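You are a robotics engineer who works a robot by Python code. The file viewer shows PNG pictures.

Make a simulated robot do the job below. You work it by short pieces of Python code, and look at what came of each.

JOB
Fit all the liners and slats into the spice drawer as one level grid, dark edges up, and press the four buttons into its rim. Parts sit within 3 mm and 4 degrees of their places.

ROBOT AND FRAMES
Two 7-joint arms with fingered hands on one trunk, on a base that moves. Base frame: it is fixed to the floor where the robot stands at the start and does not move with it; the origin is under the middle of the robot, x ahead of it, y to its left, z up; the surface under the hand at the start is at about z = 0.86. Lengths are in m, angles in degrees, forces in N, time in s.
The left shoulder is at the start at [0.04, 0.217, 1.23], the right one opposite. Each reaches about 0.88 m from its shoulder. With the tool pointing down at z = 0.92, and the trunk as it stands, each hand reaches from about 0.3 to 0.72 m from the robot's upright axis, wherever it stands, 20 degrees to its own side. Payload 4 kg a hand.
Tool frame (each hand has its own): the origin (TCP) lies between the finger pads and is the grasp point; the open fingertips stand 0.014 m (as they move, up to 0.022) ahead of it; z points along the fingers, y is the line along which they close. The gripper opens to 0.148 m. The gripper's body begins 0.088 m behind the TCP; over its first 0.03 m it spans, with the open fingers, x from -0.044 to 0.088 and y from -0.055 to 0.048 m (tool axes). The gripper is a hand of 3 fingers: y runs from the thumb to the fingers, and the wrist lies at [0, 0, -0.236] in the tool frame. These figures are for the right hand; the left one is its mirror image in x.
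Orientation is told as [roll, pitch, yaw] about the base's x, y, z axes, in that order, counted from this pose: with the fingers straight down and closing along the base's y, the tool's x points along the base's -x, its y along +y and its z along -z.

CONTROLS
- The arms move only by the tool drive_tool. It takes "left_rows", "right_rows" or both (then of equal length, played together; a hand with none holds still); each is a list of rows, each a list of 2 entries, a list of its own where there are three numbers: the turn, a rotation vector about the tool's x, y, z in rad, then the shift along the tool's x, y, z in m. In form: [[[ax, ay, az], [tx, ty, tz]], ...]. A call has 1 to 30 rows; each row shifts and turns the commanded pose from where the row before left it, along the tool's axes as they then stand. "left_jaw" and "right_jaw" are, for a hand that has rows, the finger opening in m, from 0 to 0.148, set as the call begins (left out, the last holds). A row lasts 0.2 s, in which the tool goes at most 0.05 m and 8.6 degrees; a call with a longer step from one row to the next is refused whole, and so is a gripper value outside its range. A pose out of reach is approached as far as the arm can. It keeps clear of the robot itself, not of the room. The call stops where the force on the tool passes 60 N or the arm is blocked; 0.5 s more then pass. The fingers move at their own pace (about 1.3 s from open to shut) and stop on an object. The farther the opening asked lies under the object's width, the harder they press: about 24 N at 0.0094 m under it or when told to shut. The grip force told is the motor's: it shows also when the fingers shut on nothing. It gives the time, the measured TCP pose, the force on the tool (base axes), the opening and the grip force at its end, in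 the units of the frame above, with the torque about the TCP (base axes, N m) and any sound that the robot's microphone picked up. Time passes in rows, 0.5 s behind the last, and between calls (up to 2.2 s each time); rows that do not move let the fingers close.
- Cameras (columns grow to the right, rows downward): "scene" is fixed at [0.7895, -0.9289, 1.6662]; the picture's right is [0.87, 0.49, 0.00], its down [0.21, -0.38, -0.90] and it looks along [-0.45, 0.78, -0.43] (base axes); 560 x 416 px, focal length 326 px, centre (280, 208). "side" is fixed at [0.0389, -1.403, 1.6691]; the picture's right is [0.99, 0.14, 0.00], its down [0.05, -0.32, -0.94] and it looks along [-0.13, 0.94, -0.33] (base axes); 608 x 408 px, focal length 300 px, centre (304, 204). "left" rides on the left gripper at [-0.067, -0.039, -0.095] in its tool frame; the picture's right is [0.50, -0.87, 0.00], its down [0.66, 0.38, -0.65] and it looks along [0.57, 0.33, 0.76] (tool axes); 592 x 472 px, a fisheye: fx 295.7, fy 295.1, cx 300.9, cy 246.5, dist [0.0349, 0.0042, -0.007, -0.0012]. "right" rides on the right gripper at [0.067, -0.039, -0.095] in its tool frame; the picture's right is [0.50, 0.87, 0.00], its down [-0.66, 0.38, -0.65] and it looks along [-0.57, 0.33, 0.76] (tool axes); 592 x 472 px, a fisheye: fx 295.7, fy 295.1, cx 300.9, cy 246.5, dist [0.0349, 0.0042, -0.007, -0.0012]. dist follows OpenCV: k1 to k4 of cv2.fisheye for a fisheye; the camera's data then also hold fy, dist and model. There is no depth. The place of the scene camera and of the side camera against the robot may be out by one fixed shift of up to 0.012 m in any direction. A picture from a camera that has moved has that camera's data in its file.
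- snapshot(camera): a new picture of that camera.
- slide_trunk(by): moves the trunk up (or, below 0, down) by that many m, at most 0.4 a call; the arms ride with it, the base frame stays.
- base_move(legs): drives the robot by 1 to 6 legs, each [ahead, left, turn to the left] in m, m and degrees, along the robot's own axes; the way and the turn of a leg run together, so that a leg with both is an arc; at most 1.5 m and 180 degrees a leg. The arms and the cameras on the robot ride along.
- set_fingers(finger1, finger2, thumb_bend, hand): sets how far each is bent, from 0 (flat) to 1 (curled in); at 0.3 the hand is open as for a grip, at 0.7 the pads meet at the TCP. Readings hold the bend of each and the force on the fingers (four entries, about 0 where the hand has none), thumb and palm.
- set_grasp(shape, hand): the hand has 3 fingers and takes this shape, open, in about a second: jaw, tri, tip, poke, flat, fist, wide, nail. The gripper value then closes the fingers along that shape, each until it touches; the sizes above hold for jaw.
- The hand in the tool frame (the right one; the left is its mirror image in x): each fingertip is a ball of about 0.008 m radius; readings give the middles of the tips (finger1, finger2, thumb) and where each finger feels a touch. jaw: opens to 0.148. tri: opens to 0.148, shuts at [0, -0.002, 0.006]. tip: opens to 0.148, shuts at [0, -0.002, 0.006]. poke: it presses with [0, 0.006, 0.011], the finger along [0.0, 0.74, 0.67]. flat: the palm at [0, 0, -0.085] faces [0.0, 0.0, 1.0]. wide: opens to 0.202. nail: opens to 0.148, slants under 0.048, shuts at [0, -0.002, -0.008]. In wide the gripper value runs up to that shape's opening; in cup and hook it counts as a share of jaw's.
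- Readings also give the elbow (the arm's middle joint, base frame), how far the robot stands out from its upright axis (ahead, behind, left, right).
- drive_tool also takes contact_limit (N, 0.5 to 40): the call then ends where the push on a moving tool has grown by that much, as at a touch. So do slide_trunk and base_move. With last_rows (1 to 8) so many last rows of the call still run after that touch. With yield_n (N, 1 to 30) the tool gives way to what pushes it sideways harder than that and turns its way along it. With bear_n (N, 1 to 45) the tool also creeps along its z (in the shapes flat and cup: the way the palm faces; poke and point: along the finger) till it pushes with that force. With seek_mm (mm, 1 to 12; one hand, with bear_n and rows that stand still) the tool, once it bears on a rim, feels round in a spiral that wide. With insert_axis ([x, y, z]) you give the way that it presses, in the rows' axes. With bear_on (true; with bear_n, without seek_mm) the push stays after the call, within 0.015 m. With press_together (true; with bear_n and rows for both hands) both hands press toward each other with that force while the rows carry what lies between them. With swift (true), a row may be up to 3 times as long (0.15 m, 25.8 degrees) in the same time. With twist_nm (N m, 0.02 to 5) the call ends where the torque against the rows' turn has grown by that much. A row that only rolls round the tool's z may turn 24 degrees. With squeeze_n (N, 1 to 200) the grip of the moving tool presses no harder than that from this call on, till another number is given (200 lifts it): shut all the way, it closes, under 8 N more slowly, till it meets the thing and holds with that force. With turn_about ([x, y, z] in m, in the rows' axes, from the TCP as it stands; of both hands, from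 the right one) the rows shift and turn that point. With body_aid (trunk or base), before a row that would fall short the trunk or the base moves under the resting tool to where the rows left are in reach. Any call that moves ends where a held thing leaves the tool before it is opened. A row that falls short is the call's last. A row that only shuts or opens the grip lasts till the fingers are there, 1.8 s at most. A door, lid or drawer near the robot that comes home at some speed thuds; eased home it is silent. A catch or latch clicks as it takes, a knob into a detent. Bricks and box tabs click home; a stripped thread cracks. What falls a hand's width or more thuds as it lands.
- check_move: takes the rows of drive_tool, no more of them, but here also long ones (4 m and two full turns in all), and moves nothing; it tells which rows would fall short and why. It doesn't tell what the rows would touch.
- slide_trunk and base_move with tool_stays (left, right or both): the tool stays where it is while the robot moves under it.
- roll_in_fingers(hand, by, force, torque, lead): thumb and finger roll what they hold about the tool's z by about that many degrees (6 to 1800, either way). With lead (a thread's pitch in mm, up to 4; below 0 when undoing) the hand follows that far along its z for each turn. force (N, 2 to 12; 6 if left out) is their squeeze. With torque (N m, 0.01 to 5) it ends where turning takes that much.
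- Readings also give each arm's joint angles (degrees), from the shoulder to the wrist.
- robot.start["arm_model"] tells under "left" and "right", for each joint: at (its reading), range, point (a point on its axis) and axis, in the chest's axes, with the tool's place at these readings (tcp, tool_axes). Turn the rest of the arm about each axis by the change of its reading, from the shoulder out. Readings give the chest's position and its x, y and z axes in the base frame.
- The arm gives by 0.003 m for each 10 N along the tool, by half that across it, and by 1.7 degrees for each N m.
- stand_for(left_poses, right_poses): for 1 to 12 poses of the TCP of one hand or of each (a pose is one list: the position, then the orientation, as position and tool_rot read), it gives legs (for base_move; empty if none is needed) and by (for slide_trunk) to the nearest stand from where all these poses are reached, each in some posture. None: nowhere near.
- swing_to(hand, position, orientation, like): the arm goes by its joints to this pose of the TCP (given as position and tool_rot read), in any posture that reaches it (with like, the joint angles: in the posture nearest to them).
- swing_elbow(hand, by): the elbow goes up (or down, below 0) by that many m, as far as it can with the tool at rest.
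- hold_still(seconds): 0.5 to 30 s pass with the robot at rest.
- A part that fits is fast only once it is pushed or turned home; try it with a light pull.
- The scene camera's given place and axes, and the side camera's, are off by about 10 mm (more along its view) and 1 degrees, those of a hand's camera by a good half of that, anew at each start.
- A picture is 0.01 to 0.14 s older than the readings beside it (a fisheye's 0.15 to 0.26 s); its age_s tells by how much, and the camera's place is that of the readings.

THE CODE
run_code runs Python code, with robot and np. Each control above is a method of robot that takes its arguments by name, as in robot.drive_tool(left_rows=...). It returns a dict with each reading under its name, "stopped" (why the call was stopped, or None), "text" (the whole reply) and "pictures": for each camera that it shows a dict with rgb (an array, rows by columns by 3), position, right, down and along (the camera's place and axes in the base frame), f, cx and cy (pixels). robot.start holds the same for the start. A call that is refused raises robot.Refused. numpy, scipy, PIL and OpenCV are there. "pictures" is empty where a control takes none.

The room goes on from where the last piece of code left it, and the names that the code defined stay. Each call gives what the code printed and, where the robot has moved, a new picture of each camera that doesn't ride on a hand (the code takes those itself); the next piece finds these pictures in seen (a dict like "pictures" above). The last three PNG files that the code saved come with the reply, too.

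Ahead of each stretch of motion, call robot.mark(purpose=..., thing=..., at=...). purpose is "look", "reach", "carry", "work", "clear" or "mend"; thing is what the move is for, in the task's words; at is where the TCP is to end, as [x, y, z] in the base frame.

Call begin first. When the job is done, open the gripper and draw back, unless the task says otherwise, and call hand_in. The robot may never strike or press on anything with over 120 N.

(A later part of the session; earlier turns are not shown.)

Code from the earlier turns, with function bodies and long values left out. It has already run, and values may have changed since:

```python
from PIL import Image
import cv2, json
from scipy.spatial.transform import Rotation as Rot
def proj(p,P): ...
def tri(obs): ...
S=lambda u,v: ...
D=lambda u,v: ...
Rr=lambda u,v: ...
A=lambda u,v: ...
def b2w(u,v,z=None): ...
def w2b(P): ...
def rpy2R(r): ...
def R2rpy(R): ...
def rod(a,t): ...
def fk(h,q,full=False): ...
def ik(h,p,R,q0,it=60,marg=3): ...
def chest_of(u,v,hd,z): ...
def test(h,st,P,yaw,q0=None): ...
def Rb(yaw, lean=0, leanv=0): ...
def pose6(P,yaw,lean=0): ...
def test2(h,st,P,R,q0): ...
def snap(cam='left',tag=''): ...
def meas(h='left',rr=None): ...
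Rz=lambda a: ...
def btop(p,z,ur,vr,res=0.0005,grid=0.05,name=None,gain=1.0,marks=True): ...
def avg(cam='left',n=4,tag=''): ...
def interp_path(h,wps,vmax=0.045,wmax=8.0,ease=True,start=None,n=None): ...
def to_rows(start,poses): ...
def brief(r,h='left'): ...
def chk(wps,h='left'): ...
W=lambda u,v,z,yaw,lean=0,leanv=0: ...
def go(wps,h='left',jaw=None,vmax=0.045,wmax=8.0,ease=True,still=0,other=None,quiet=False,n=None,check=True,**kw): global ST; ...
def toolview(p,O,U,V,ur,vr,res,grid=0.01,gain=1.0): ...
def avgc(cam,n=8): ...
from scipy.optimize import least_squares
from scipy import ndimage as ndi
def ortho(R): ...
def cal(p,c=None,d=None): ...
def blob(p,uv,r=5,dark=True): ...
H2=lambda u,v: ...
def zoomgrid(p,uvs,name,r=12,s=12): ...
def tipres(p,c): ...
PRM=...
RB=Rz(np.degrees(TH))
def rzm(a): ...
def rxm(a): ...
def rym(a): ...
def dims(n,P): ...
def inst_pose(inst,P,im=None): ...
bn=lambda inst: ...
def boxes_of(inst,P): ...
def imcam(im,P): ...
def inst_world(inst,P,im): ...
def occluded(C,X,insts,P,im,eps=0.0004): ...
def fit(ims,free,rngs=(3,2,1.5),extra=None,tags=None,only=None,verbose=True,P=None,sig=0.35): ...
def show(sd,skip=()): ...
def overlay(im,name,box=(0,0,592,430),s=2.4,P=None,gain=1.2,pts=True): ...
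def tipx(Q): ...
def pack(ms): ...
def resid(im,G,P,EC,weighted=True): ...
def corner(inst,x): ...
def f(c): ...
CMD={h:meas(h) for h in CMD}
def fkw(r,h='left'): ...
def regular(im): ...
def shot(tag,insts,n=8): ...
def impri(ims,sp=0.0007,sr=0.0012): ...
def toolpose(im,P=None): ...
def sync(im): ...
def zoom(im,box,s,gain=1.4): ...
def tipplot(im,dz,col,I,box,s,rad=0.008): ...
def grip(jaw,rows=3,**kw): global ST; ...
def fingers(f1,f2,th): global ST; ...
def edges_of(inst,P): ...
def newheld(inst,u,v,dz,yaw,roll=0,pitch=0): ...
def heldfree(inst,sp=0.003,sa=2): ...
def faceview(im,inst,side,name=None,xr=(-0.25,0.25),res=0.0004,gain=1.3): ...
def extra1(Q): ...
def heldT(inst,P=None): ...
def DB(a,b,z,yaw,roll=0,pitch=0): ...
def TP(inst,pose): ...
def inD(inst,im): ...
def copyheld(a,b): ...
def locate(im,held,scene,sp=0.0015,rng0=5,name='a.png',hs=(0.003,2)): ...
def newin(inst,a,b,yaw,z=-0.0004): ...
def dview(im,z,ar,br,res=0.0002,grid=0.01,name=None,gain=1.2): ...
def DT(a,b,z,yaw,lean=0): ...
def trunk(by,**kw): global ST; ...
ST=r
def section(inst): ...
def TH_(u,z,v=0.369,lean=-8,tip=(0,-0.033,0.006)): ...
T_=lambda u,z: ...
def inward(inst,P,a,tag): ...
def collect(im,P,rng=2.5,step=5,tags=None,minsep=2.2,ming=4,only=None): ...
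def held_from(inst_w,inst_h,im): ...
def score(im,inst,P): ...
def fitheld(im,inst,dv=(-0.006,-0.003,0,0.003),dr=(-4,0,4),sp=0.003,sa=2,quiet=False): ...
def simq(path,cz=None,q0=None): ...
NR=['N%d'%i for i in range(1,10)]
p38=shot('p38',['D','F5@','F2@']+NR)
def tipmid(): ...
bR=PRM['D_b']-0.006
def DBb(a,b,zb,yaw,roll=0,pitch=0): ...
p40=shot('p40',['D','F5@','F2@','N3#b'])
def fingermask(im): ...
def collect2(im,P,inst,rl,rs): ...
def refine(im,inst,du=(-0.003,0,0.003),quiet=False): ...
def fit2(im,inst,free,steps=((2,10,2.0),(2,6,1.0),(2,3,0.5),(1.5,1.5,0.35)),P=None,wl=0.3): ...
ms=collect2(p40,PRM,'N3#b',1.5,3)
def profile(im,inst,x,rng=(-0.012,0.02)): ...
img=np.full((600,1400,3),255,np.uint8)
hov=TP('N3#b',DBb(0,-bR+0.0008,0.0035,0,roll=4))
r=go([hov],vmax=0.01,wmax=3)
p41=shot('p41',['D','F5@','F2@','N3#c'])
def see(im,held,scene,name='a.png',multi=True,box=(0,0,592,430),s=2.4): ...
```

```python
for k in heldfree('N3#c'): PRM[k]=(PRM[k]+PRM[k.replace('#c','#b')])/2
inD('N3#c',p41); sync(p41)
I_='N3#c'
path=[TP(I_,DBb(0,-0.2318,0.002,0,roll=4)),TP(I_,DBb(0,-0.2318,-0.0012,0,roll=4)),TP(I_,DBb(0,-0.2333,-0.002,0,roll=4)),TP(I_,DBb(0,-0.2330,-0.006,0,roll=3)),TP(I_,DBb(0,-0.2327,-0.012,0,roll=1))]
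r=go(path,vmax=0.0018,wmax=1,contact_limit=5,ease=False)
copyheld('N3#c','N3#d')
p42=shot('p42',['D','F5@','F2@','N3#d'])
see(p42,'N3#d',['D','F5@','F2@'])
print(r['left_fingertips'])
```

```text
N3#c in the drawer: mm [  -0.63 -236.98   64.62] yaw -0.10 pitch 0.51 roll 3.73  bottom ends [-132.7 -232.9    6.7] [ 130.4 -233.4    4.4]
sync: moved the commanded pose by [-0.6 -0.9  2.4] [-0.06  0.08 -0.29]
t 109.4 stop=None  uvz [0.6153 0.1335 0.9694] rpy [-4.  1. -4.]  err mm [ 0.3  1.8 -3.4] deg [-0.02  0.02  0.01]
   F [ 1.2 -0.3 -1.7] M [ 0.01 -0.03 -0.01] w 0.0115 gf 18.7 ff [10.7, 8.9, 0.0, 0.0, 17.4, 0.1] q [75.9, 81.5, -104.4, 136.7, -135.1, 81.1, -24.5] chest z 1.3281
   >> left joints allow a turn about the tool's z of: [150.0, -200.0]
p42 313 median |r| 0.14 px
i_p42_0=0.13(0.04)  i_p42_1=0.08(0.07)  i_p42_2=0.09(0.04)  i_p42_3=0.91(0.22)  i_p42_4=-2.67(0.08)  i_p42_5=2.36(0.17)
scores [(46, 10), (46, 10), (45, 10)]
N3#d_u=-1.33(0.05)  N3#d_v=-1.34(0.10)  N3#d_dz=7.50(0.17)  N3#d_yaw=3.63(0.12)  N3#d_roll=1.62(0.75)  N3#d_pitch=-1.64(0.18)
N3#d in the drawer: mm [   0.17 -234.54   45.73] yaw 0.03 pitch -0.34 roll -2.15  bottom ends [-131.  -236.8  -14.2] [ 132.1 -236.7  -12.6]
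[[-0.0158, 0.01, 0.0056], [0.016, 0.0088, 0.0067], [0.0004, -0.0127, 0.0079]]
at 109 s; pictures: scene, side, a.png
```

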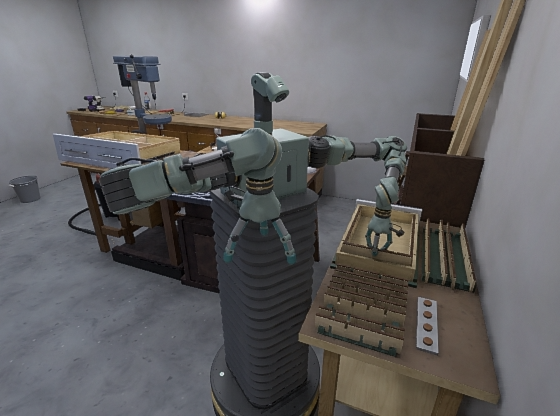

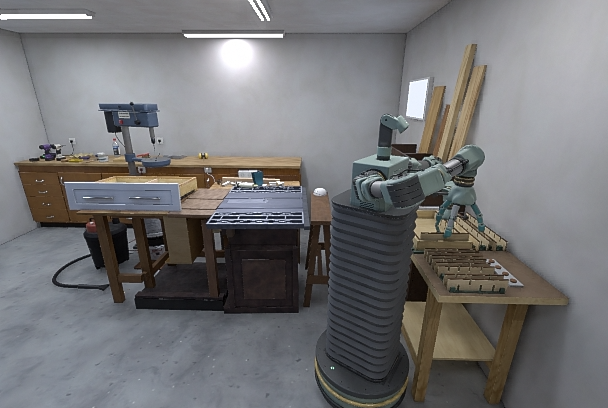

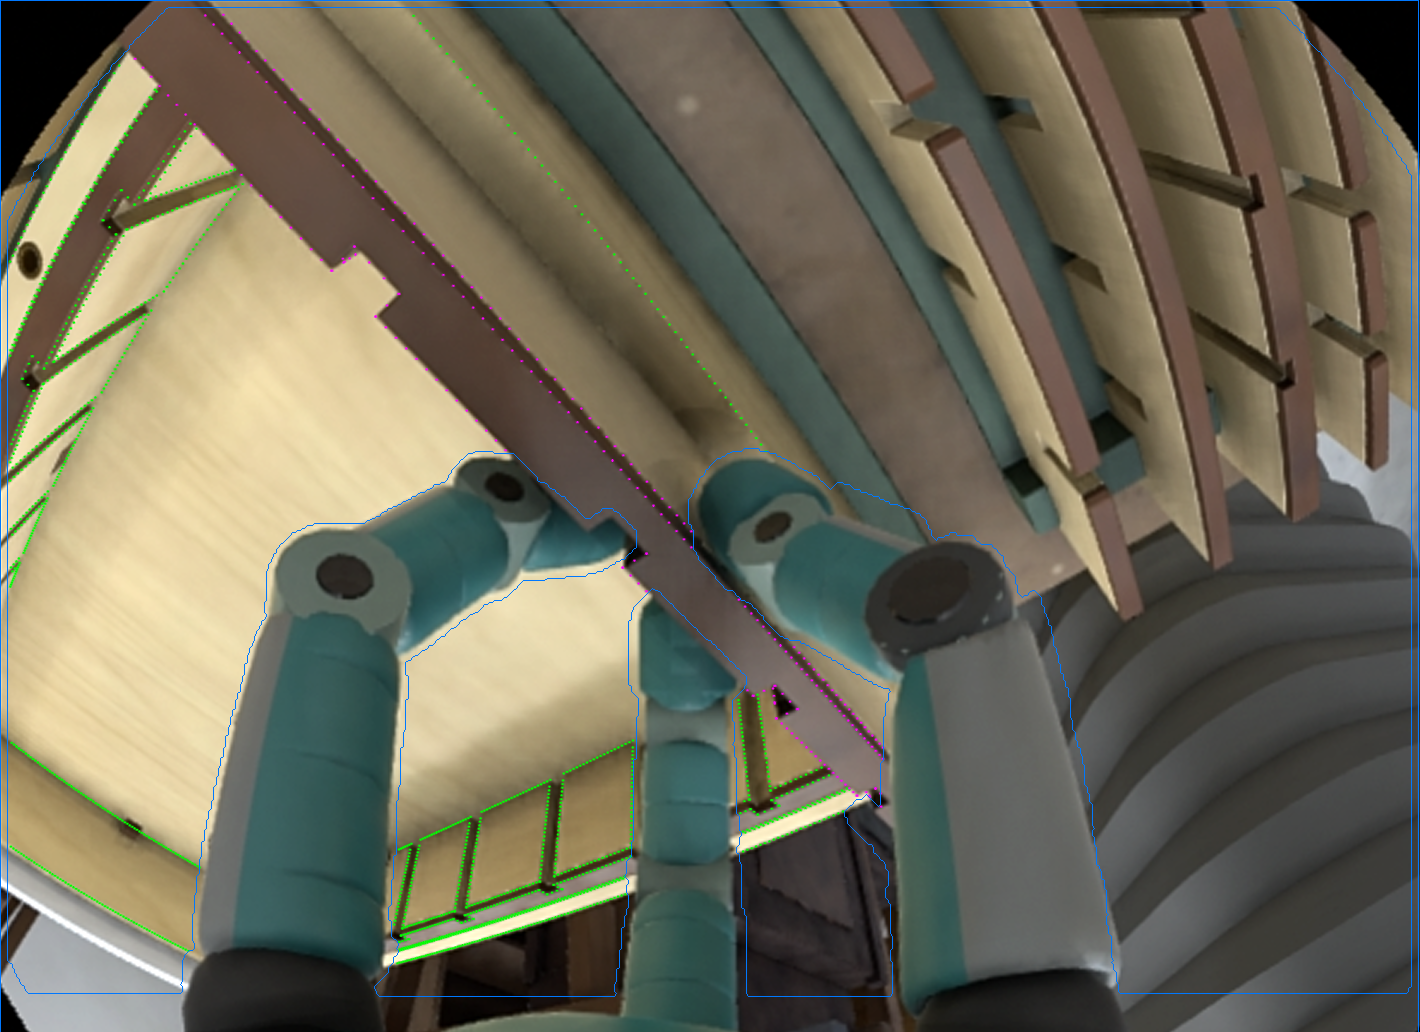

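```python
sync(p42)
I_='N3#c'
tg=TP(I_,DBb(0,-0.2327,-0.035,0,roll=0))
r=go([tg],vmax=0.005,wmax=1,contact_limit=5,ease=False)
print(r['left_fingertips'])
robot.mark(purpose='clear',thing='short liner for the right wall',at=[float(x) for x in CMD['left'][0]])
r=grip(0.026,2)
newin('N3@',0,-0.2327,0)
IN=['D','F5@','F2@']
def seated(im,inst,name='a.png',scene=None):
    sd=fit([im],impri([im],0.0015,0.002),rngs=(5,3,2,1.3),only=scene or IN); show(sd)
    sd=fit([im],{inst+'_u':0.001,inst+'_v':0.001,inst+'_dz':0.004,inst+'_roll':1,inst+'_yaw':0.3,inst+'_pitch':1},rngs=(6,3,2,1.3),only=[inst]); show(sd); inD(inst,im); overlay(im,name,gain=1.4)
p43=shot('p43',IN+['N3@']); seated(p43,'N3@')
```

```text
sync: moved the commanded pose by [ 0.3 -0.6 -1.8] [ 0.14  0.06 -0.01]
t 111.0 stop=None  uvz [0.6138 0.1333 0.9485] rpy [-5.2  1.  -4.1]  err mm [-1.2  0.6 -1.3] deg [-0.21  0.1  -0.07]
   F [-0.5 -0.5 -0.7] M [-0.02 -0.02  0.  ] w 0.0124 gf 14.0 ff [7.9, 6.3, 0.0, 0.0, 13.8, 0.0] q [72.5, 81.2, -105.5, 134.7, -136.3, 75.6, -23.1] chest z 1.3281
   >> left joints allow a turn about the tool's z of: [150.0, -200.0]
[[-0.016, 0.0108, 0.0043], [0.0165, 0.0097, 0.0064], [0.0004, -0.0127, 0.0079]]
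t 112.0 stop=None  uvz [0.6137 0.1335 0.9485] rpy [-5.1  1.2 -4.1]  err mm [-1.3  0.8 -1.3] deg [-0.1   0.29 -0.07]
   F [-1.   0.   0.1] M [-0.02  0.01  0.01] w 0.0301 gf 0.1 ff [0.0, 0.0, 0.0, 0.0, 0.0, 0.0] q [72.5, 81.2, -105.5, 134.7, -136.3, 75.7, -23.1] chest z 1.3281
   >> left joints allow a turn about the tool's z of: [150.0, -200.0]
   tips [[-0.0225, 0.0139, 0.0058], [0.0205, 0.0129, 0.0054], [0.0002, -0.0229, 0.0068]] touch None mean F [-0.14 -0.98 -0.45]
p43 296 median |r| 0.18 px
i_p43_0=-0.10(0.04)  i_p43_1=0.05(0.08)  i_p43_2=0.18(0.04)  i_p43_3=0.70(0.18)  i_p43_4=-0.11(0.06)  i_p43_5=1.22(0.18)
p43 88 median |r| 0.07 px
N3@_u=614.70(0.18)  N3@_v=132.27(0.18)  N3@_dz=931.81(0.46)  N3@_roll=-0.28(0.88)  N3@_yaw=-0.29(0.15)  N3@_pitch=0.33(0.39)
N3@ in the drawer: mm [   0.84 -232.72   -0.97] yaw 0.02 pitch 0.33 roll -0.28  bottom ends [-131.  -233.1  -59.4] [ 132.  -233.   -60.9]
at 112 s; pictures: scene, side, a.png
```

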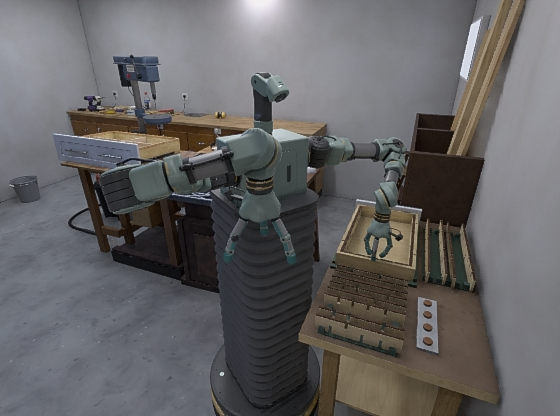

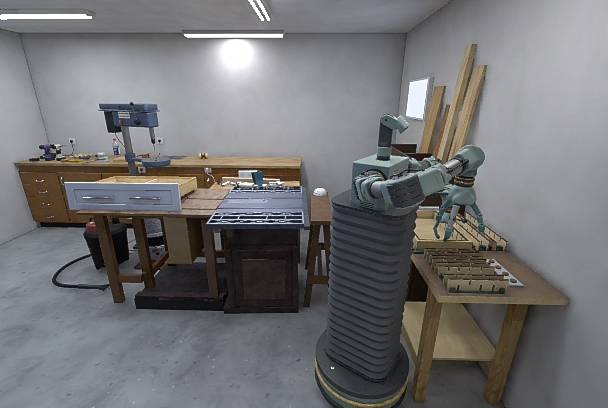

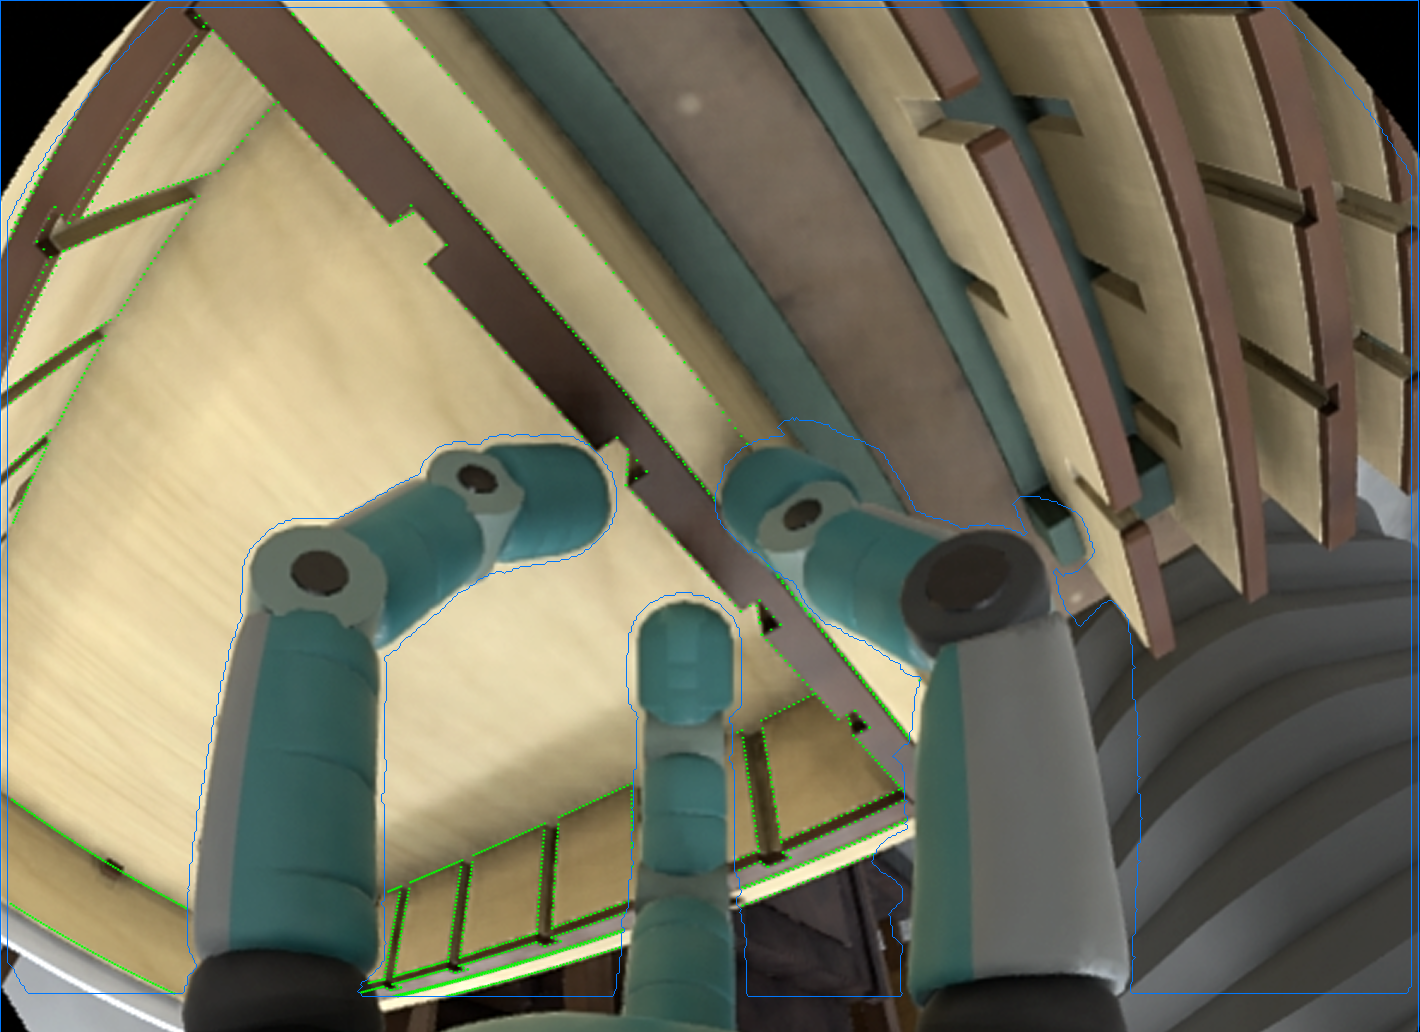

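```python
PRM['N3@_pitch']=0; PRM['N3@_roll']=0; PRM['N3@_dz']=0.932
IN.append('N3@'); NR.remove('N3'); sync(p43)
def hover_near(n,x0,tag,jaw,via=(),yaw=0,off=0.0045):
    global PH
    tgt=W(PRM[n+'_u']+x0,PRM[n+'_v']+off,0.947,yaw-0.15)
    r=go(list(via)+[W(PRM[n+'_u']+x0,PRM[n+'_v']+off+0.012,0.962,yaw),tgt],jaw=jaw)
    im=shot(tag,IN+NR)
    sd=fit([im],impri([im],0.0015,0.002),rngs=(5,3,2,1.3),verbose=False)
    fr=impri([im],0.0015,0.002)
    for m in NR:
        if abs(PRM[m+'_v']-PRM[n+'_v'])<0.08: fr.update({m+'_v':0.002,m+'_roll':2.0})
    sd=fit([im],fr,rngs=(6,3,2,1.3)); show(sd); overlay(im,'a.png',gain=1.4); print(ST['left_fingertips']); return im
robot.mark(purpose='reach',thing='short liner for the left wall',at=[float(x) for x in b2w(0.622,-0.0205,0.92)])
p44=hover_near('N7',0.009,'p44',0.026,via=[W(0.616,0.125,0.963,-3,0)])
faceview(p44,'N7',1,'b.png',xr=(-0.14,0.14),res=0.00025,gain=1.8)
```

```text
sync: moved the commanded pose by [-0.1  1.  -0.5] [-0.24  0.21  0.06]
t 114.0 stop=None  uvz [ 0.6192 -0.0211  0.9451] rpy [ 0.2 -0.1 -0. ]  err mm [-2.9 -0.8 -1.9] deg [ 0.2  -0.1   0.15]
   F [-0.2 -0.1  0.1] M [-0.02  0.    0.02] w 0.0253 gf 0.0 ff [0.0, 0.0, 0.0, 0.0, 0.0, 0.0] q [74.9, 50.3, -101.4, 124.3, -139.0, 92.0, -5.9] chest z 1.3281
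   >> left joints allow a turn about the tool's z of: [190.0, -200.0]
p44 1049 median |r| 0.13 px
i_p44_0=0.03(0.03)  i_p44_1=-0.02(0.03)  i_p44_2=0.14(0.02)  i_p44_3=-0.14(0.07)  i_p44_4=-0.87(0.08)  i_p44_5=0.85(0.06)  N5_v=-96.51(0.09)  N5_roll=0.23(0.13)  N6_v=-60.76(0.11)  N6_roll=-0.34(0.10)  N7_v=-24.96(0.10)  N7_roll=-0.01(0.16)  N8_v=11.02(0.11)  N8_roll=-0.19(0.12)  N9_v=46.82(0.11)  N9_roll=-0.71(0.52)
[[-0.0186, 0.0106, 0.0066], [0.0178, 0.0117, 0.0055], [-0.0003, -0.0211, 0.0062]]
at 114 s; pictures: scene, side, a.png, b.png
```

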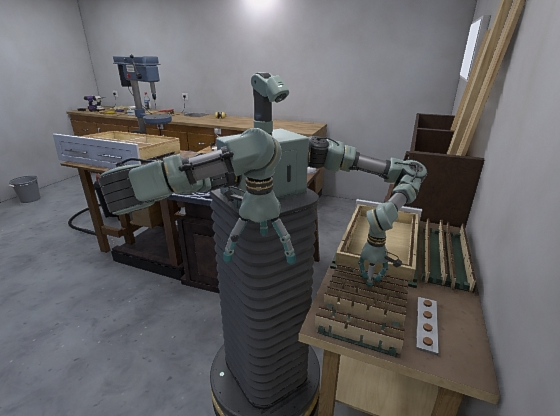

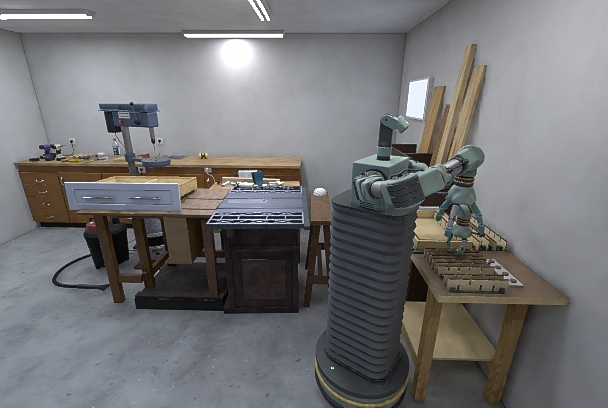

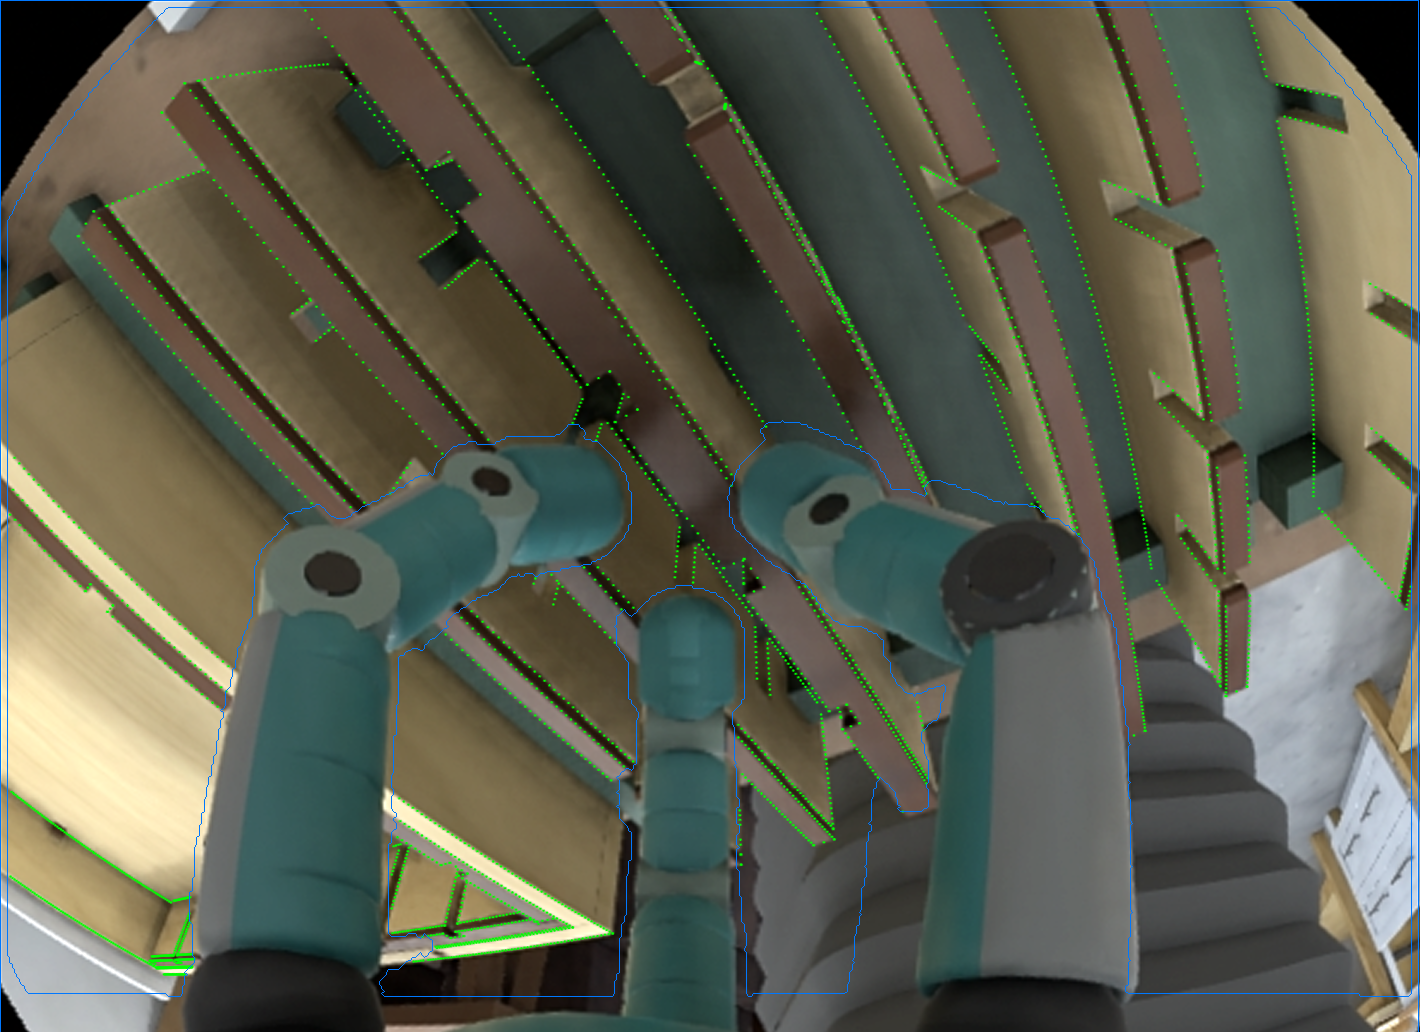

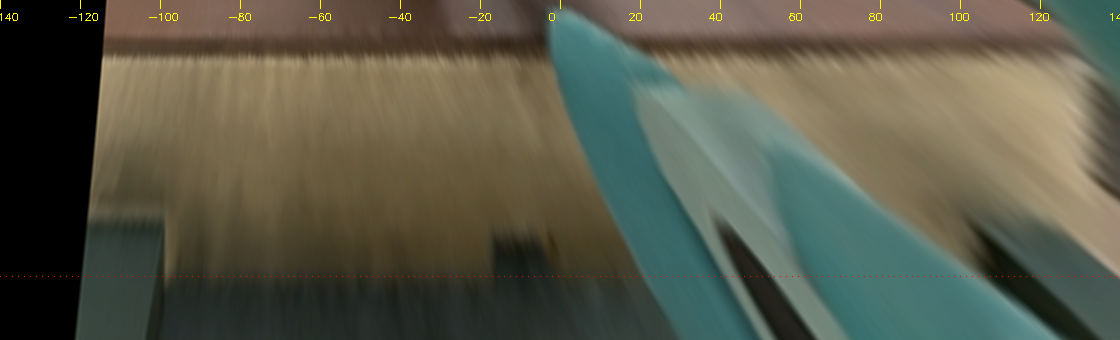

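```python
def pick_near(n,x0,im,tag,fb=(0.65,0.65,0.74),off=0.004,zg=0.9195,thing='',at=None,yawb=0):
    sync(im); u=PRM[n+'_u']+x0; v=PRM[n+'_v']+off
    r=go([W(u,v+0.0005,0.938,-0.15),W(u,v+0.0005,0.928,-0.15),W(u,v,zg,-0.15)],vmax=0.005,contact_limit=3,ease=False)
    r=fingers(*fb)
    p0,R_=CMD['left']
    robot.mark(purpose='carry',thing=thing,at=[float(x) for x in at])
    rows=[0.004,0.009,0.015,0.021,0.028,0.038,0.052,0.066,0.076]
    ps=[(p0+[0,0,z],R_) for z in rows]
    r=drive(ps); print(r['left_fingertips'],r.get('left_touch'))
    NR.remove(n); inst=n+'#a'
    newheld(inst,-x0,tipmid()+0.001,0.0068,yawb,3*(1 if yawb==0 else -1),0)
    im2=shot(tag,IN+NR+[inst])
    fitheld(im2,inst,dv=(-0.003,0,0.003),dr=(-8,-4,0,4),quiet=True)
    see(im2,inst,IN+NR,multi=False); return im2
def drive(ps,h='left',**kw):
    global ST
    r=robot.drive_tool(**{h+'_rows':to_rows(CMD[h],ps)},**kw); ST=r; CMD[h]=ps[-1]; brief(r,h)
    if r['stopped'] or 'out of reach' in r['text']: CMD[h]=meas(h)
    return r
p45=pick_near('N7',0.009,p44,'p45',thing='short liner for the left wall',at=DT(-0.009,0.233,0.03,180)[0],yawb=180)
```

```text
sync: moved the commanded pose by [-2.2 -0.6 -1.5] [ 0.12 -0.12  0.27]
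t 115.6 stop=None  uvz [ 0.6238 -0.0184  0.9202] rpy [-0.1 -0.1 -0.4]  err mm [1.7 2.6 0.7] deg [-0.1  -0.1  -0.25]
   F [-0.9 -0.1 -0.2] M [ 0.01 -0.02  0.04] w 0.0253 gf 0.0 ff [0.0, 0.0, 0.1, 0.0, 0.0, 0.0] q [71.9, 49.9, -101.9, 121.5, -140.6, 89.0, -6.4] chest z 1.3283
   >> left joints allow a turn about the tool's z of: [190.0, -200.0]
t 116.8 stop=None  uvz [ 0.6235 -0.0199  0.9209] rpy [-0.4 -0.1 -0.5]  err mm [1.4 1.1 1.4] deg [-0.4  -0.1  -0.35]
   F [-1.3 -3.3  1.1] M [-0.1  -0.02  0.  ] w 0.0122 gf 20.6 ff [9.9, 9.2, 0.1, 0.0, 22.2, 0.0] q [71.9, 50.0, -101.8, 121.6, -140.6, 88.7, -6.4] chest z 1.3283
   bend [0.64, 0.64, 0.7] tips [[-0.0158, 0.0105, 0.0056], [0.0144, 0.0105, 0.0074], [0.0005, -0.012, 0.0087]] touch [[-0.016, 0.0049, 0.0052], [0.0152, 0.0047, 0.0061], [0.0001, -0.0071, 0.0077]]
t 119.1 stop=None  uvz [ 0.6231 -0.0195  0.9971] rpy [-0.2 -0.1 -0.4]  err mm [1.  1.5 1.6] deg [-0.2  -0.1  -0.25]
   F [-0.1  0.5 -1.2] M [ 0.01 -0.02 -0.03] w 0.012 gf 19.4 ff [9.3, 9.5, 0.0, 0.0, 18.9, 0.1] q [81.0, 52.0, -98.8, 127.7, -134.1, 96.9, -8.5] chest z 1.3283
   >> left joints allow a turn about the tool's z of: [180.0, -210.0]
[[-0.0154, 0.0087, 0.0054], [0.0138, 0.0084, 0.0063], [-0.0007, -0.0139, 0.0088]] [[-0.0146, 0.0039, 0.0066], [0.0134, 0.0027, 0.0068], [0.0006, -0.008, 0.0077]]
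p45 796 median |r| 0.15 px
i_p45_0=-0.09(0.02)  i_p45_1=-0.07(0.03)  i_p45_2=0.13(0.02)  i_p45_3=0.23(0.12)  i_p45_4=-0.47(0.07)  i_p45_5=-1.46(0.05)
scores [(46, 8), (46, 8), (45, 8)]
N7#a_u=-11.26(0.05)  N7#a_v=-1.99(0.10)  N7#a_dz=2.78(0.14)  N7#a_yaw=180.10(0.08)  N7#a_roll=-3.14(0.10)  N7#a_pitch=1.21(0.14)
N7#a in the drawer: mm [  -0.63 -387.5    64.46] yaw -179.83 pitch 1.42 roll -2.83  bottom ends [ 132.3 -384.2    8.6] [-130.7 -385.     2.1]
at 119 s; pictures: scene, side, a.png
```

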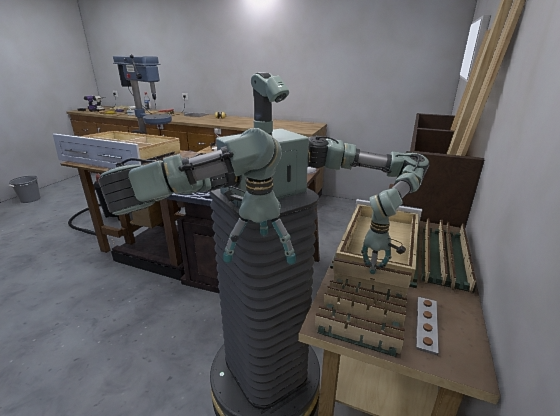

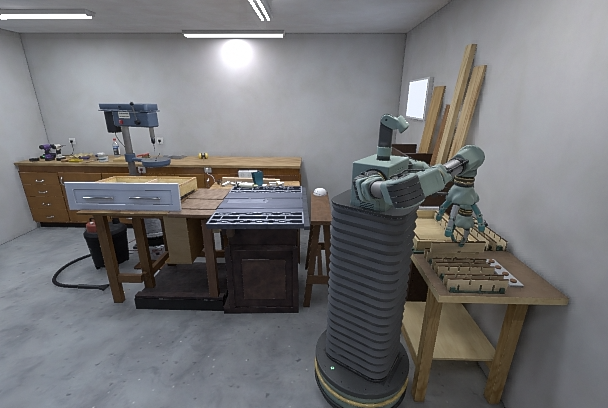

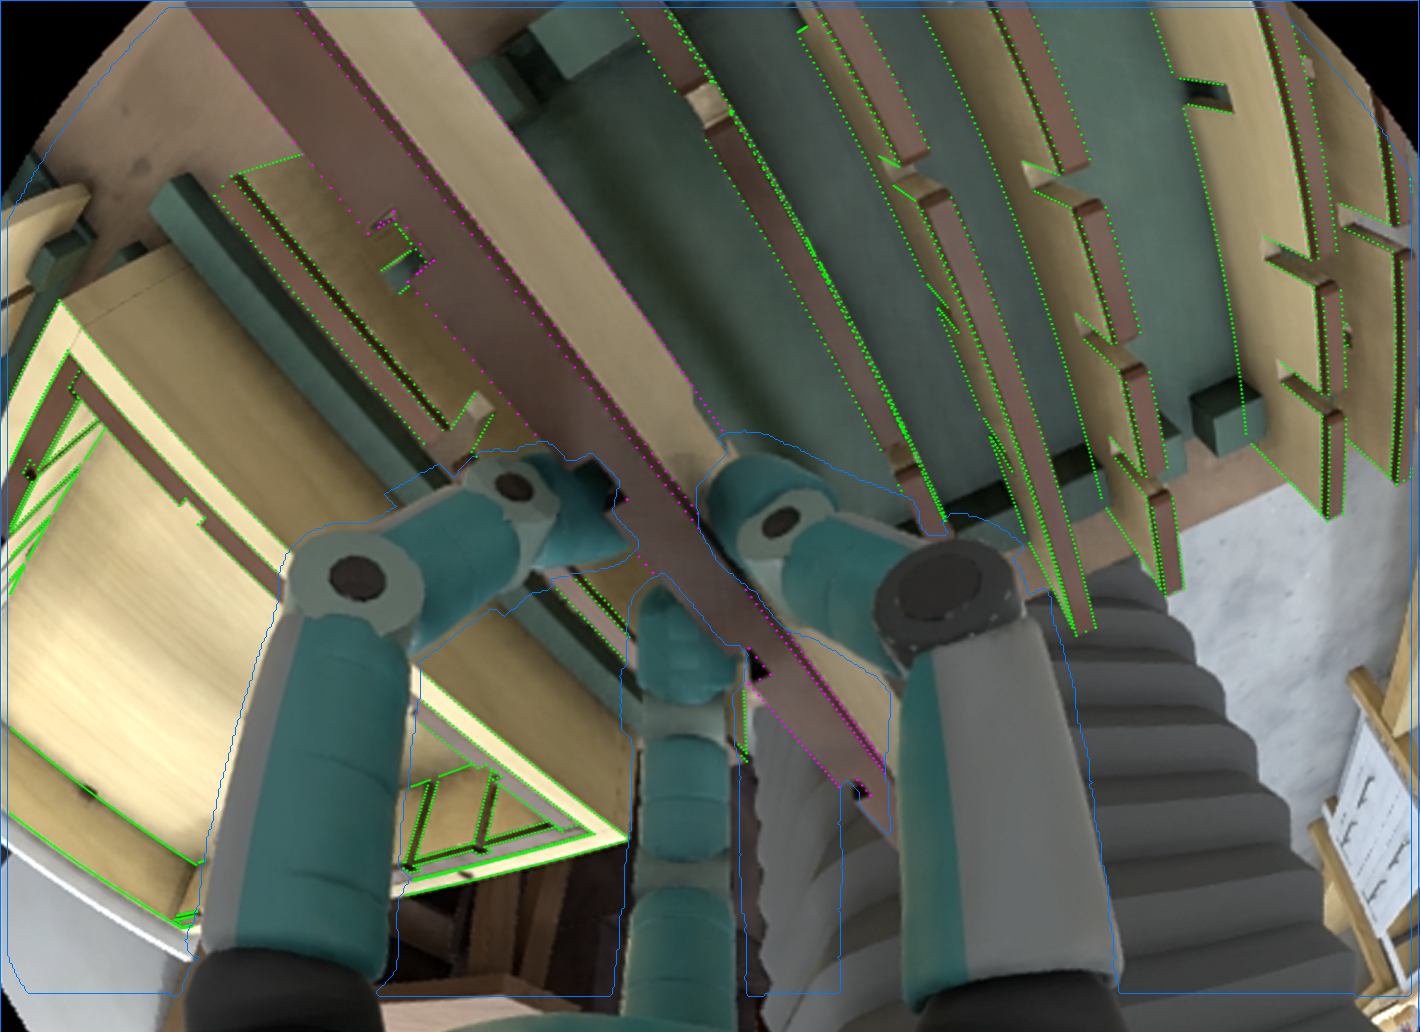

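```python
def sync2(im,f=0.7):
    p,R=toolpose(im); p0,R_=CMD['left']; dv=Rot.from_matrix(R@R_.T).as_rotvec()
    print('sync by',np.round(RB.T@(p-p0)*1e3*f,1),np.round(RB.T@np.degrees(dv)*f,2)); CMD['left']=(p0+f*(p-p0),Rot.from_rotvec(dv*f).as_matrix()@R_)
sync2(p45)
I_='N7#a'
hov=TP(I_,DBb(0,0.2318,0.005,0,roll=-4))
path=[W(0.628,0.02,1.012,5),W(0.645,0.16,1.012,50),W(0.635,0.33,1.012,112),W(0.615,0.51,1.012,172),TP(I_,DBb(0,0.222,0.012,0,roll=-3)),hov]
print(w2b(hov[0]),R2rpy(RB.T@hov[1])); simq(path)
r=go(path,vmax=0.04)
copyheld('N7#a','N7#b')
p46=shot('p46',IN+['N7#b'])
see(p46,'N7#b',IN); print(r['left_fingertips'])
```

```text
sync by [ 1.1  0.3 -0.7] [-0.22 -0.14 -0.07]
[0.6052 0.599  0.9939] [  0.8568   1.2136 179.6089]
[ 0.6256 -0.0002  1.0035] [  81   55  -98  129 -133   97   -8] 0.0000 [0.68 0.27 1.29]
[0.6356 0.0822 1.012 ] [  79   71  -96  133 -133   97    4] 0.0000 [0.64 0.36 1.3 ]
[0.6446 0.1566 1.012 ] [  77   84  -95  134 -131   93   16] 0.0000 [0.59 0.42 1.31]
[0.6413 0.2226 1.012 ] [  75   96  -95  133 -129   89   30] 0.0000 [0.54 0.47 1.33]
[0.6375 0.2882 1.012 ] [  76  106  -98  130 -125   84   42] 0.0000 [0.48 0.5  1.34]
[0.6321 0.356  1.012 ] [  78  115 -101  124 -122   82   51] 0.0000 [0.43 0.52 1.35]
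[0.6241 0.4278 1.012 ] [  81  122 -103  115 -118   82   59] 0.0000 [0.38 0.52 1.35]
[0.6162 0.4995 1.012 ] [  84  126 -105  104 -115   83   67] 0.0000 [0.35 0.53 1.34]
[0.6052 0.599  0.9939] [  88  126 -110   83 -108   81   56] 0.0000 [0.35 0.53 1.33]
t 124.8 stop=None  uvz [0.6083 0.6004 0.9951] rpy [  0.8   1.1 179.6]  err mm [3.2 1.4 1.2] deg [ 0.06  0.11 -0.01]
   F [-0.2  0.6 -1.7] M [ 0.01 -0.01  0.02] w 0.0107 gf 19.1 ff [9.4, 9.7, 0.1, 0.1, 19.2, 0.1] q [89.3, 127.0, -108.9, 83.3, -109.8, 82.5, 55.3] chest z 1.3315
   >> left joints allow a turn about the tool's z of: [230.0, -140.0]
p46 255 median |r| 0.16 px
i_p46_0=-0.02(0.05)  i_p46_1=0.04(0.07)  i_p46_2=0.06(0.04)  i_p46_3=-3.19(0.22)  i_p46_4=-0.92(0.17)  i_p46_5=1.79(0.23)
scores [(50, 6), (50, 6), (49, 6)]
N7#b_u=-11.59(0.24)  N7#b_v=-2.41(0.16)  N7#b_dz=-0.34(0.32)  N7#b_yaw=178.45(0.08)  N7#b_roll=-3.62(0.14)  N7#b_pitch=2.99(0.16)
N7#b in the drawer: mm [  0.03 237.22  63.62] yaw -1.61 pitch 1.91 roll -4.42  bottom ends [-133.5  236.4    9. ] [129.3 229.    0.2]
[[-0.0119, 0.0083, 0.0062], [0.0111, 0.008, 0.0051], [-0.0007, -0.0139, 0.0088]]
at 125 s; pictures: scene, side, a.png
```

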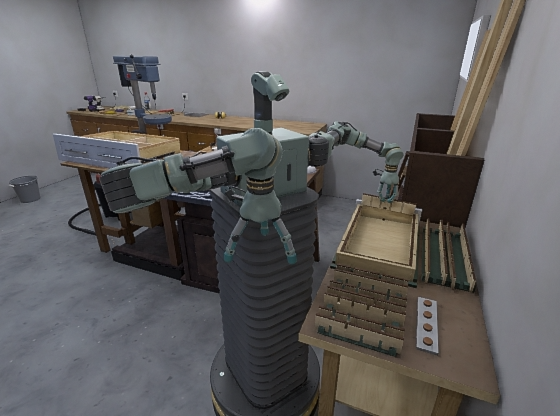

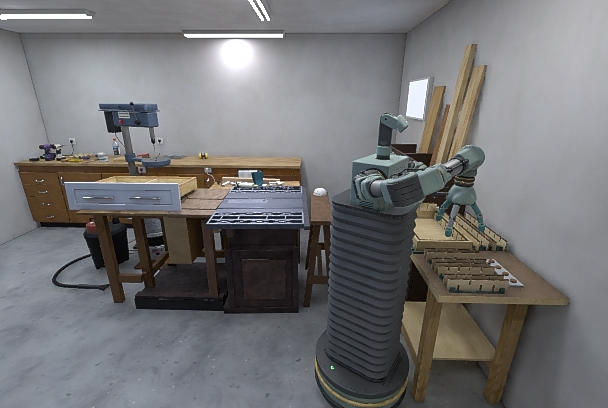

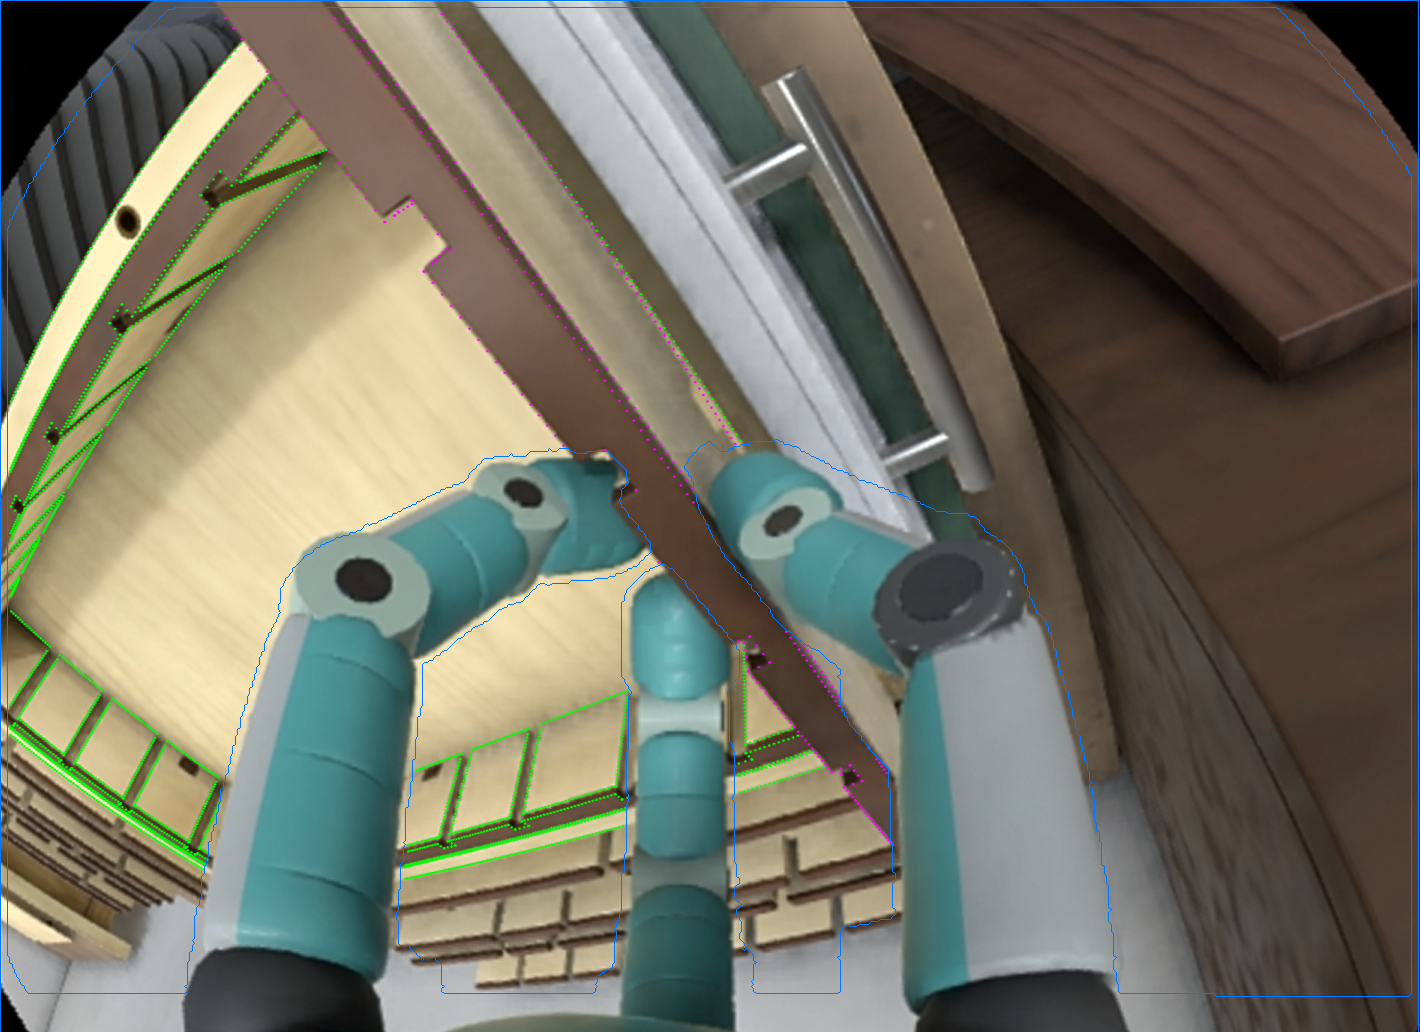

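```python
sync2(p46,0.9)
I_='N7#b'
r=go([TP(I_,DBb(0,0.2314,0.0045,0,roll=-4))],n=3,ease=False)
copyheld('N7#b','N7#c')
p47=shot('p47',IN+['N7#c'],n=6)
see(p47,'N7#c',IN); print(r['left_fingertips'])
```

```text
sync by [-0.3  0.8  2.4] [0.03 0.15 0.06]
t 125.6 stop=None  uvz [0.6083 0.5997 0.9948] rpy [   0.6    2.9 -178.9]  err mm [ 3.5  1.8 -1.3] deg [-0.14  0.07 -0.17]
   F [ 0.9  0.6 -1.6] M [ 0.02 -0.   -0.04] w 0.0107 gf 18.9 ff [9.4, 9.7, 0.0, 0.1, 19.2, 0.0] q [90.3, 128.4, -108.9, 85.2, -110.6, 81.0, 58.1] chest z 1.3315
   >> left joints allow a turn about the tool's z of: [230.0, -140.0]
p47 196 median |r| 0.28 px
i_p47_0=-0.05(0.05)  i_p47_1=0.18(0.09)  i_p47_2=-0.27(0.05)  i_p47_3=-1.26(0.36)  i_p47_4=-2.26(0.29)  i_p47_5=-0.51(0.33)
scores [(47, 6), (46, 6), (46, 6)]
N7#c_u=-11.44(0.24)  N7#c_v=-2.45(0.15)  N7#c_dz=-0.00(0.34)  N7#c_yaw=178.38(0.08)  N7#c_roll=-1.57(0.84)  N7#c_pitch=3.10(0.16)
N7#c in the drawer: mm [  0.61 235.1   61.74] yaw -0.44 pitch 0.35 roll -2.08  bottom ends [-131.3  234.     3.4] [131.8 231.9   1.8]
[[-0.0119, 0.0083, 0.0062], [0.0111, 0.008, 0.0051], [-0.0007, -0.0139, 0.0088]]
at 126 s; pictures: scene, side, a.png
```

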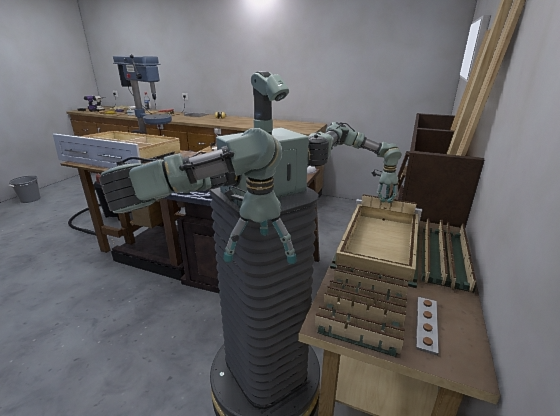

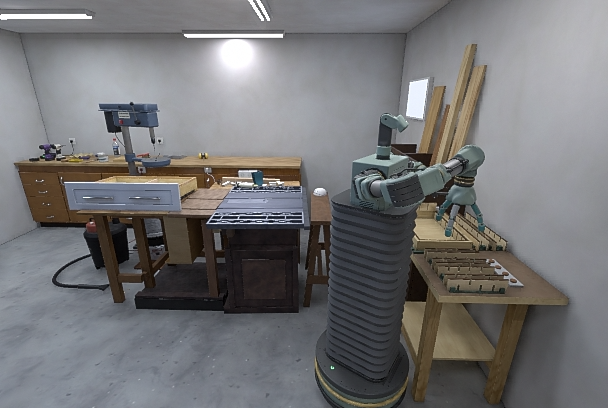

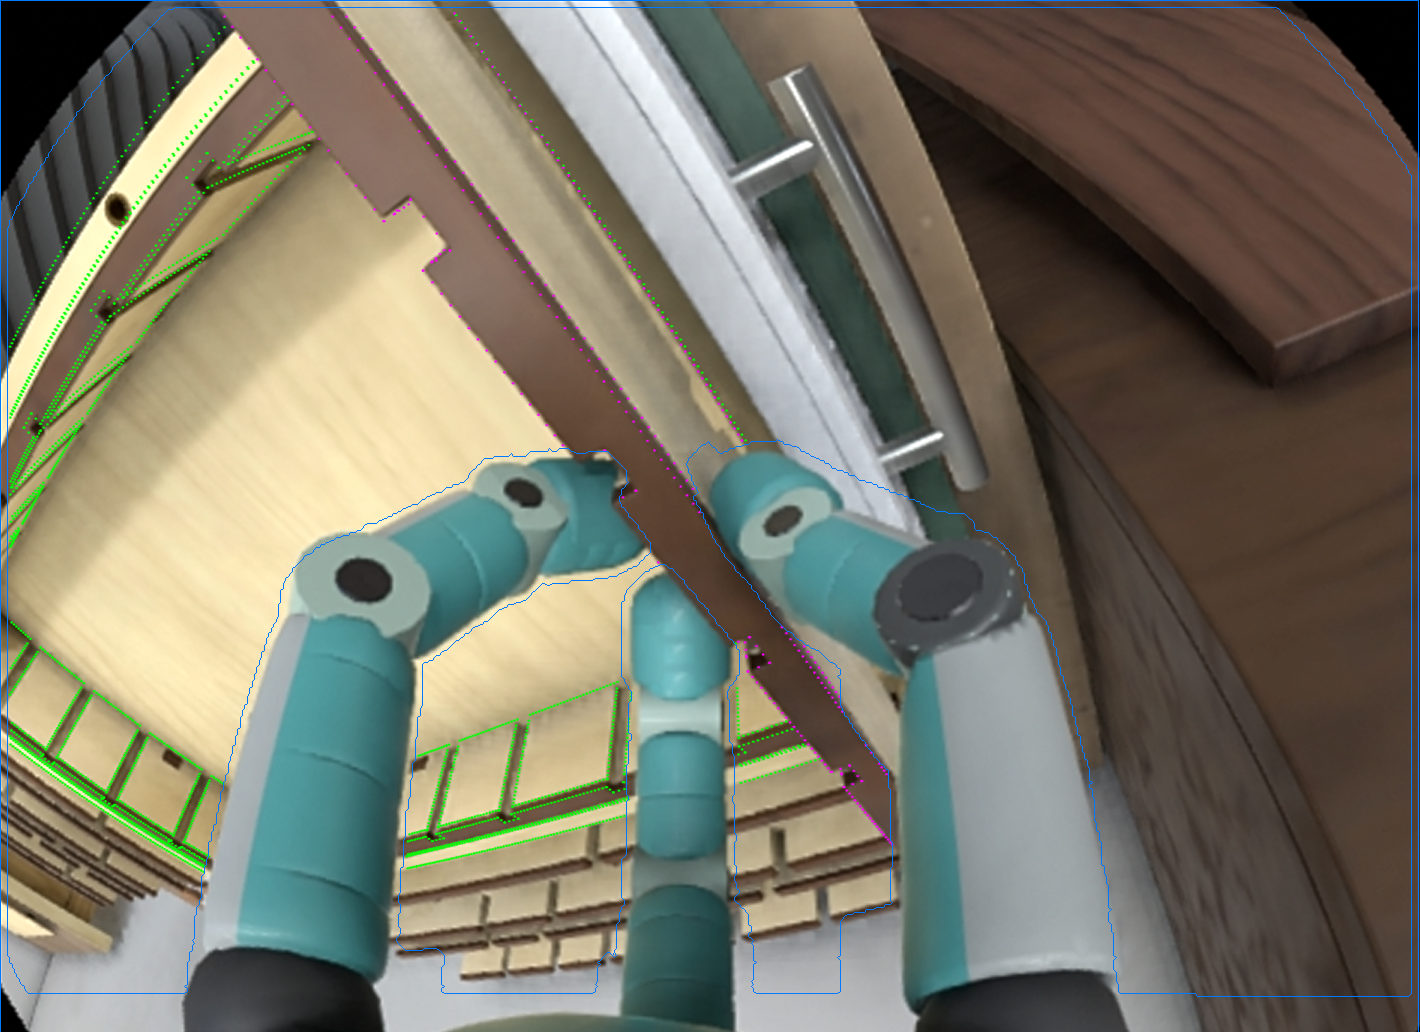

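```python
def locscene(im,scene,prev=None,quiet=False,wide=0.003):
    ks=['i_%s_%d'%(im['tag'],i) for i in range(6)]; starts=[np.zeros(6)]
    if prev is not None: starts.append(np.array([PRM['i_%s_%d'%(prev['tag'],i)] for i in range(6)]))
    if 'cmd' in im:
        starts.append(np.r_[Rot.from_matrix(im['cmd'][1]@im['tcp'][1].T).as_rotvec(),im['cmd'][0]-im['tcp'][0]])
    res=[]
    for j,s0 in enumerate(starts):
        P=dict(PRM); P.update(zip(ks,map(float,s0)))
        for rng,sig in((6,2.0),(4,1.0),(2.5,0.5),(1.5,0.35)): sd=fit([im],impri([im],0.003,0.004),rngs=(rng,),only=scene,verbose=False,P=P,sig=sig)
        ms=collect(im,P,1.5,only=scene); res.append((sum(m['w']*np.exp(-0.5*(m['d']/0.4)**2) for m in ms),{k:P[k] for k in ks},sd,np.median([abs(m['d']) for m in ms])))
    res.sort(key=lambda x:-x[0]); PRM.update(res[0][1])
    if not quiet: print(im['tag'],'scene scores',[round(x[0]) for x in res],'med %.2f'%res[0][3]); show(res[0][2])
locscene(p47,IN,p46)
copyheld('N7#b','N7#c'); inD('N7#c',p47); overlay(p47,'a.png',gain=1.2)
locscene(p46,IN); inD('N7#b',p46)
```

```text
p47 scene scores [189, 182, 181] med 0.17
i_p47_0=0.11(0.05)  i_p47_1=0.32(0.09)  i_p47_2=-0.08(0.04)  i_p47_3=-3.30(0.27)  i_p47_4=-1.56(0.22)  i_p47_5=1.38(0.26)
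N7#c in the drawer: mm [ -1.18 236.03  63.29] yaw -0.19 pitch 0.35 roll -3.97  bottom ends [-133.1  232.4    5. ] [130.  231.5   3.4]
p46 scene scores [204, 203] med 0.16
i_p46_0=-0.02(0.05)  i_p46_1=0.03(0.08)  i_p46_2=0.07(0.04)  i_p46_3=-3.25(0.26)  i_p46_4=-0.95(0.16)  i_p46_5=1.76(0.26)
N7#b in the drawer: mm [ -0.04 237.21  63.6 ] yaw -1.59 pitch 1.91 roll -4.42  bottom ends [-133.5  236.4    9. ] [129.3 229.    0.2]
at 126 s; pictures: a.png
```

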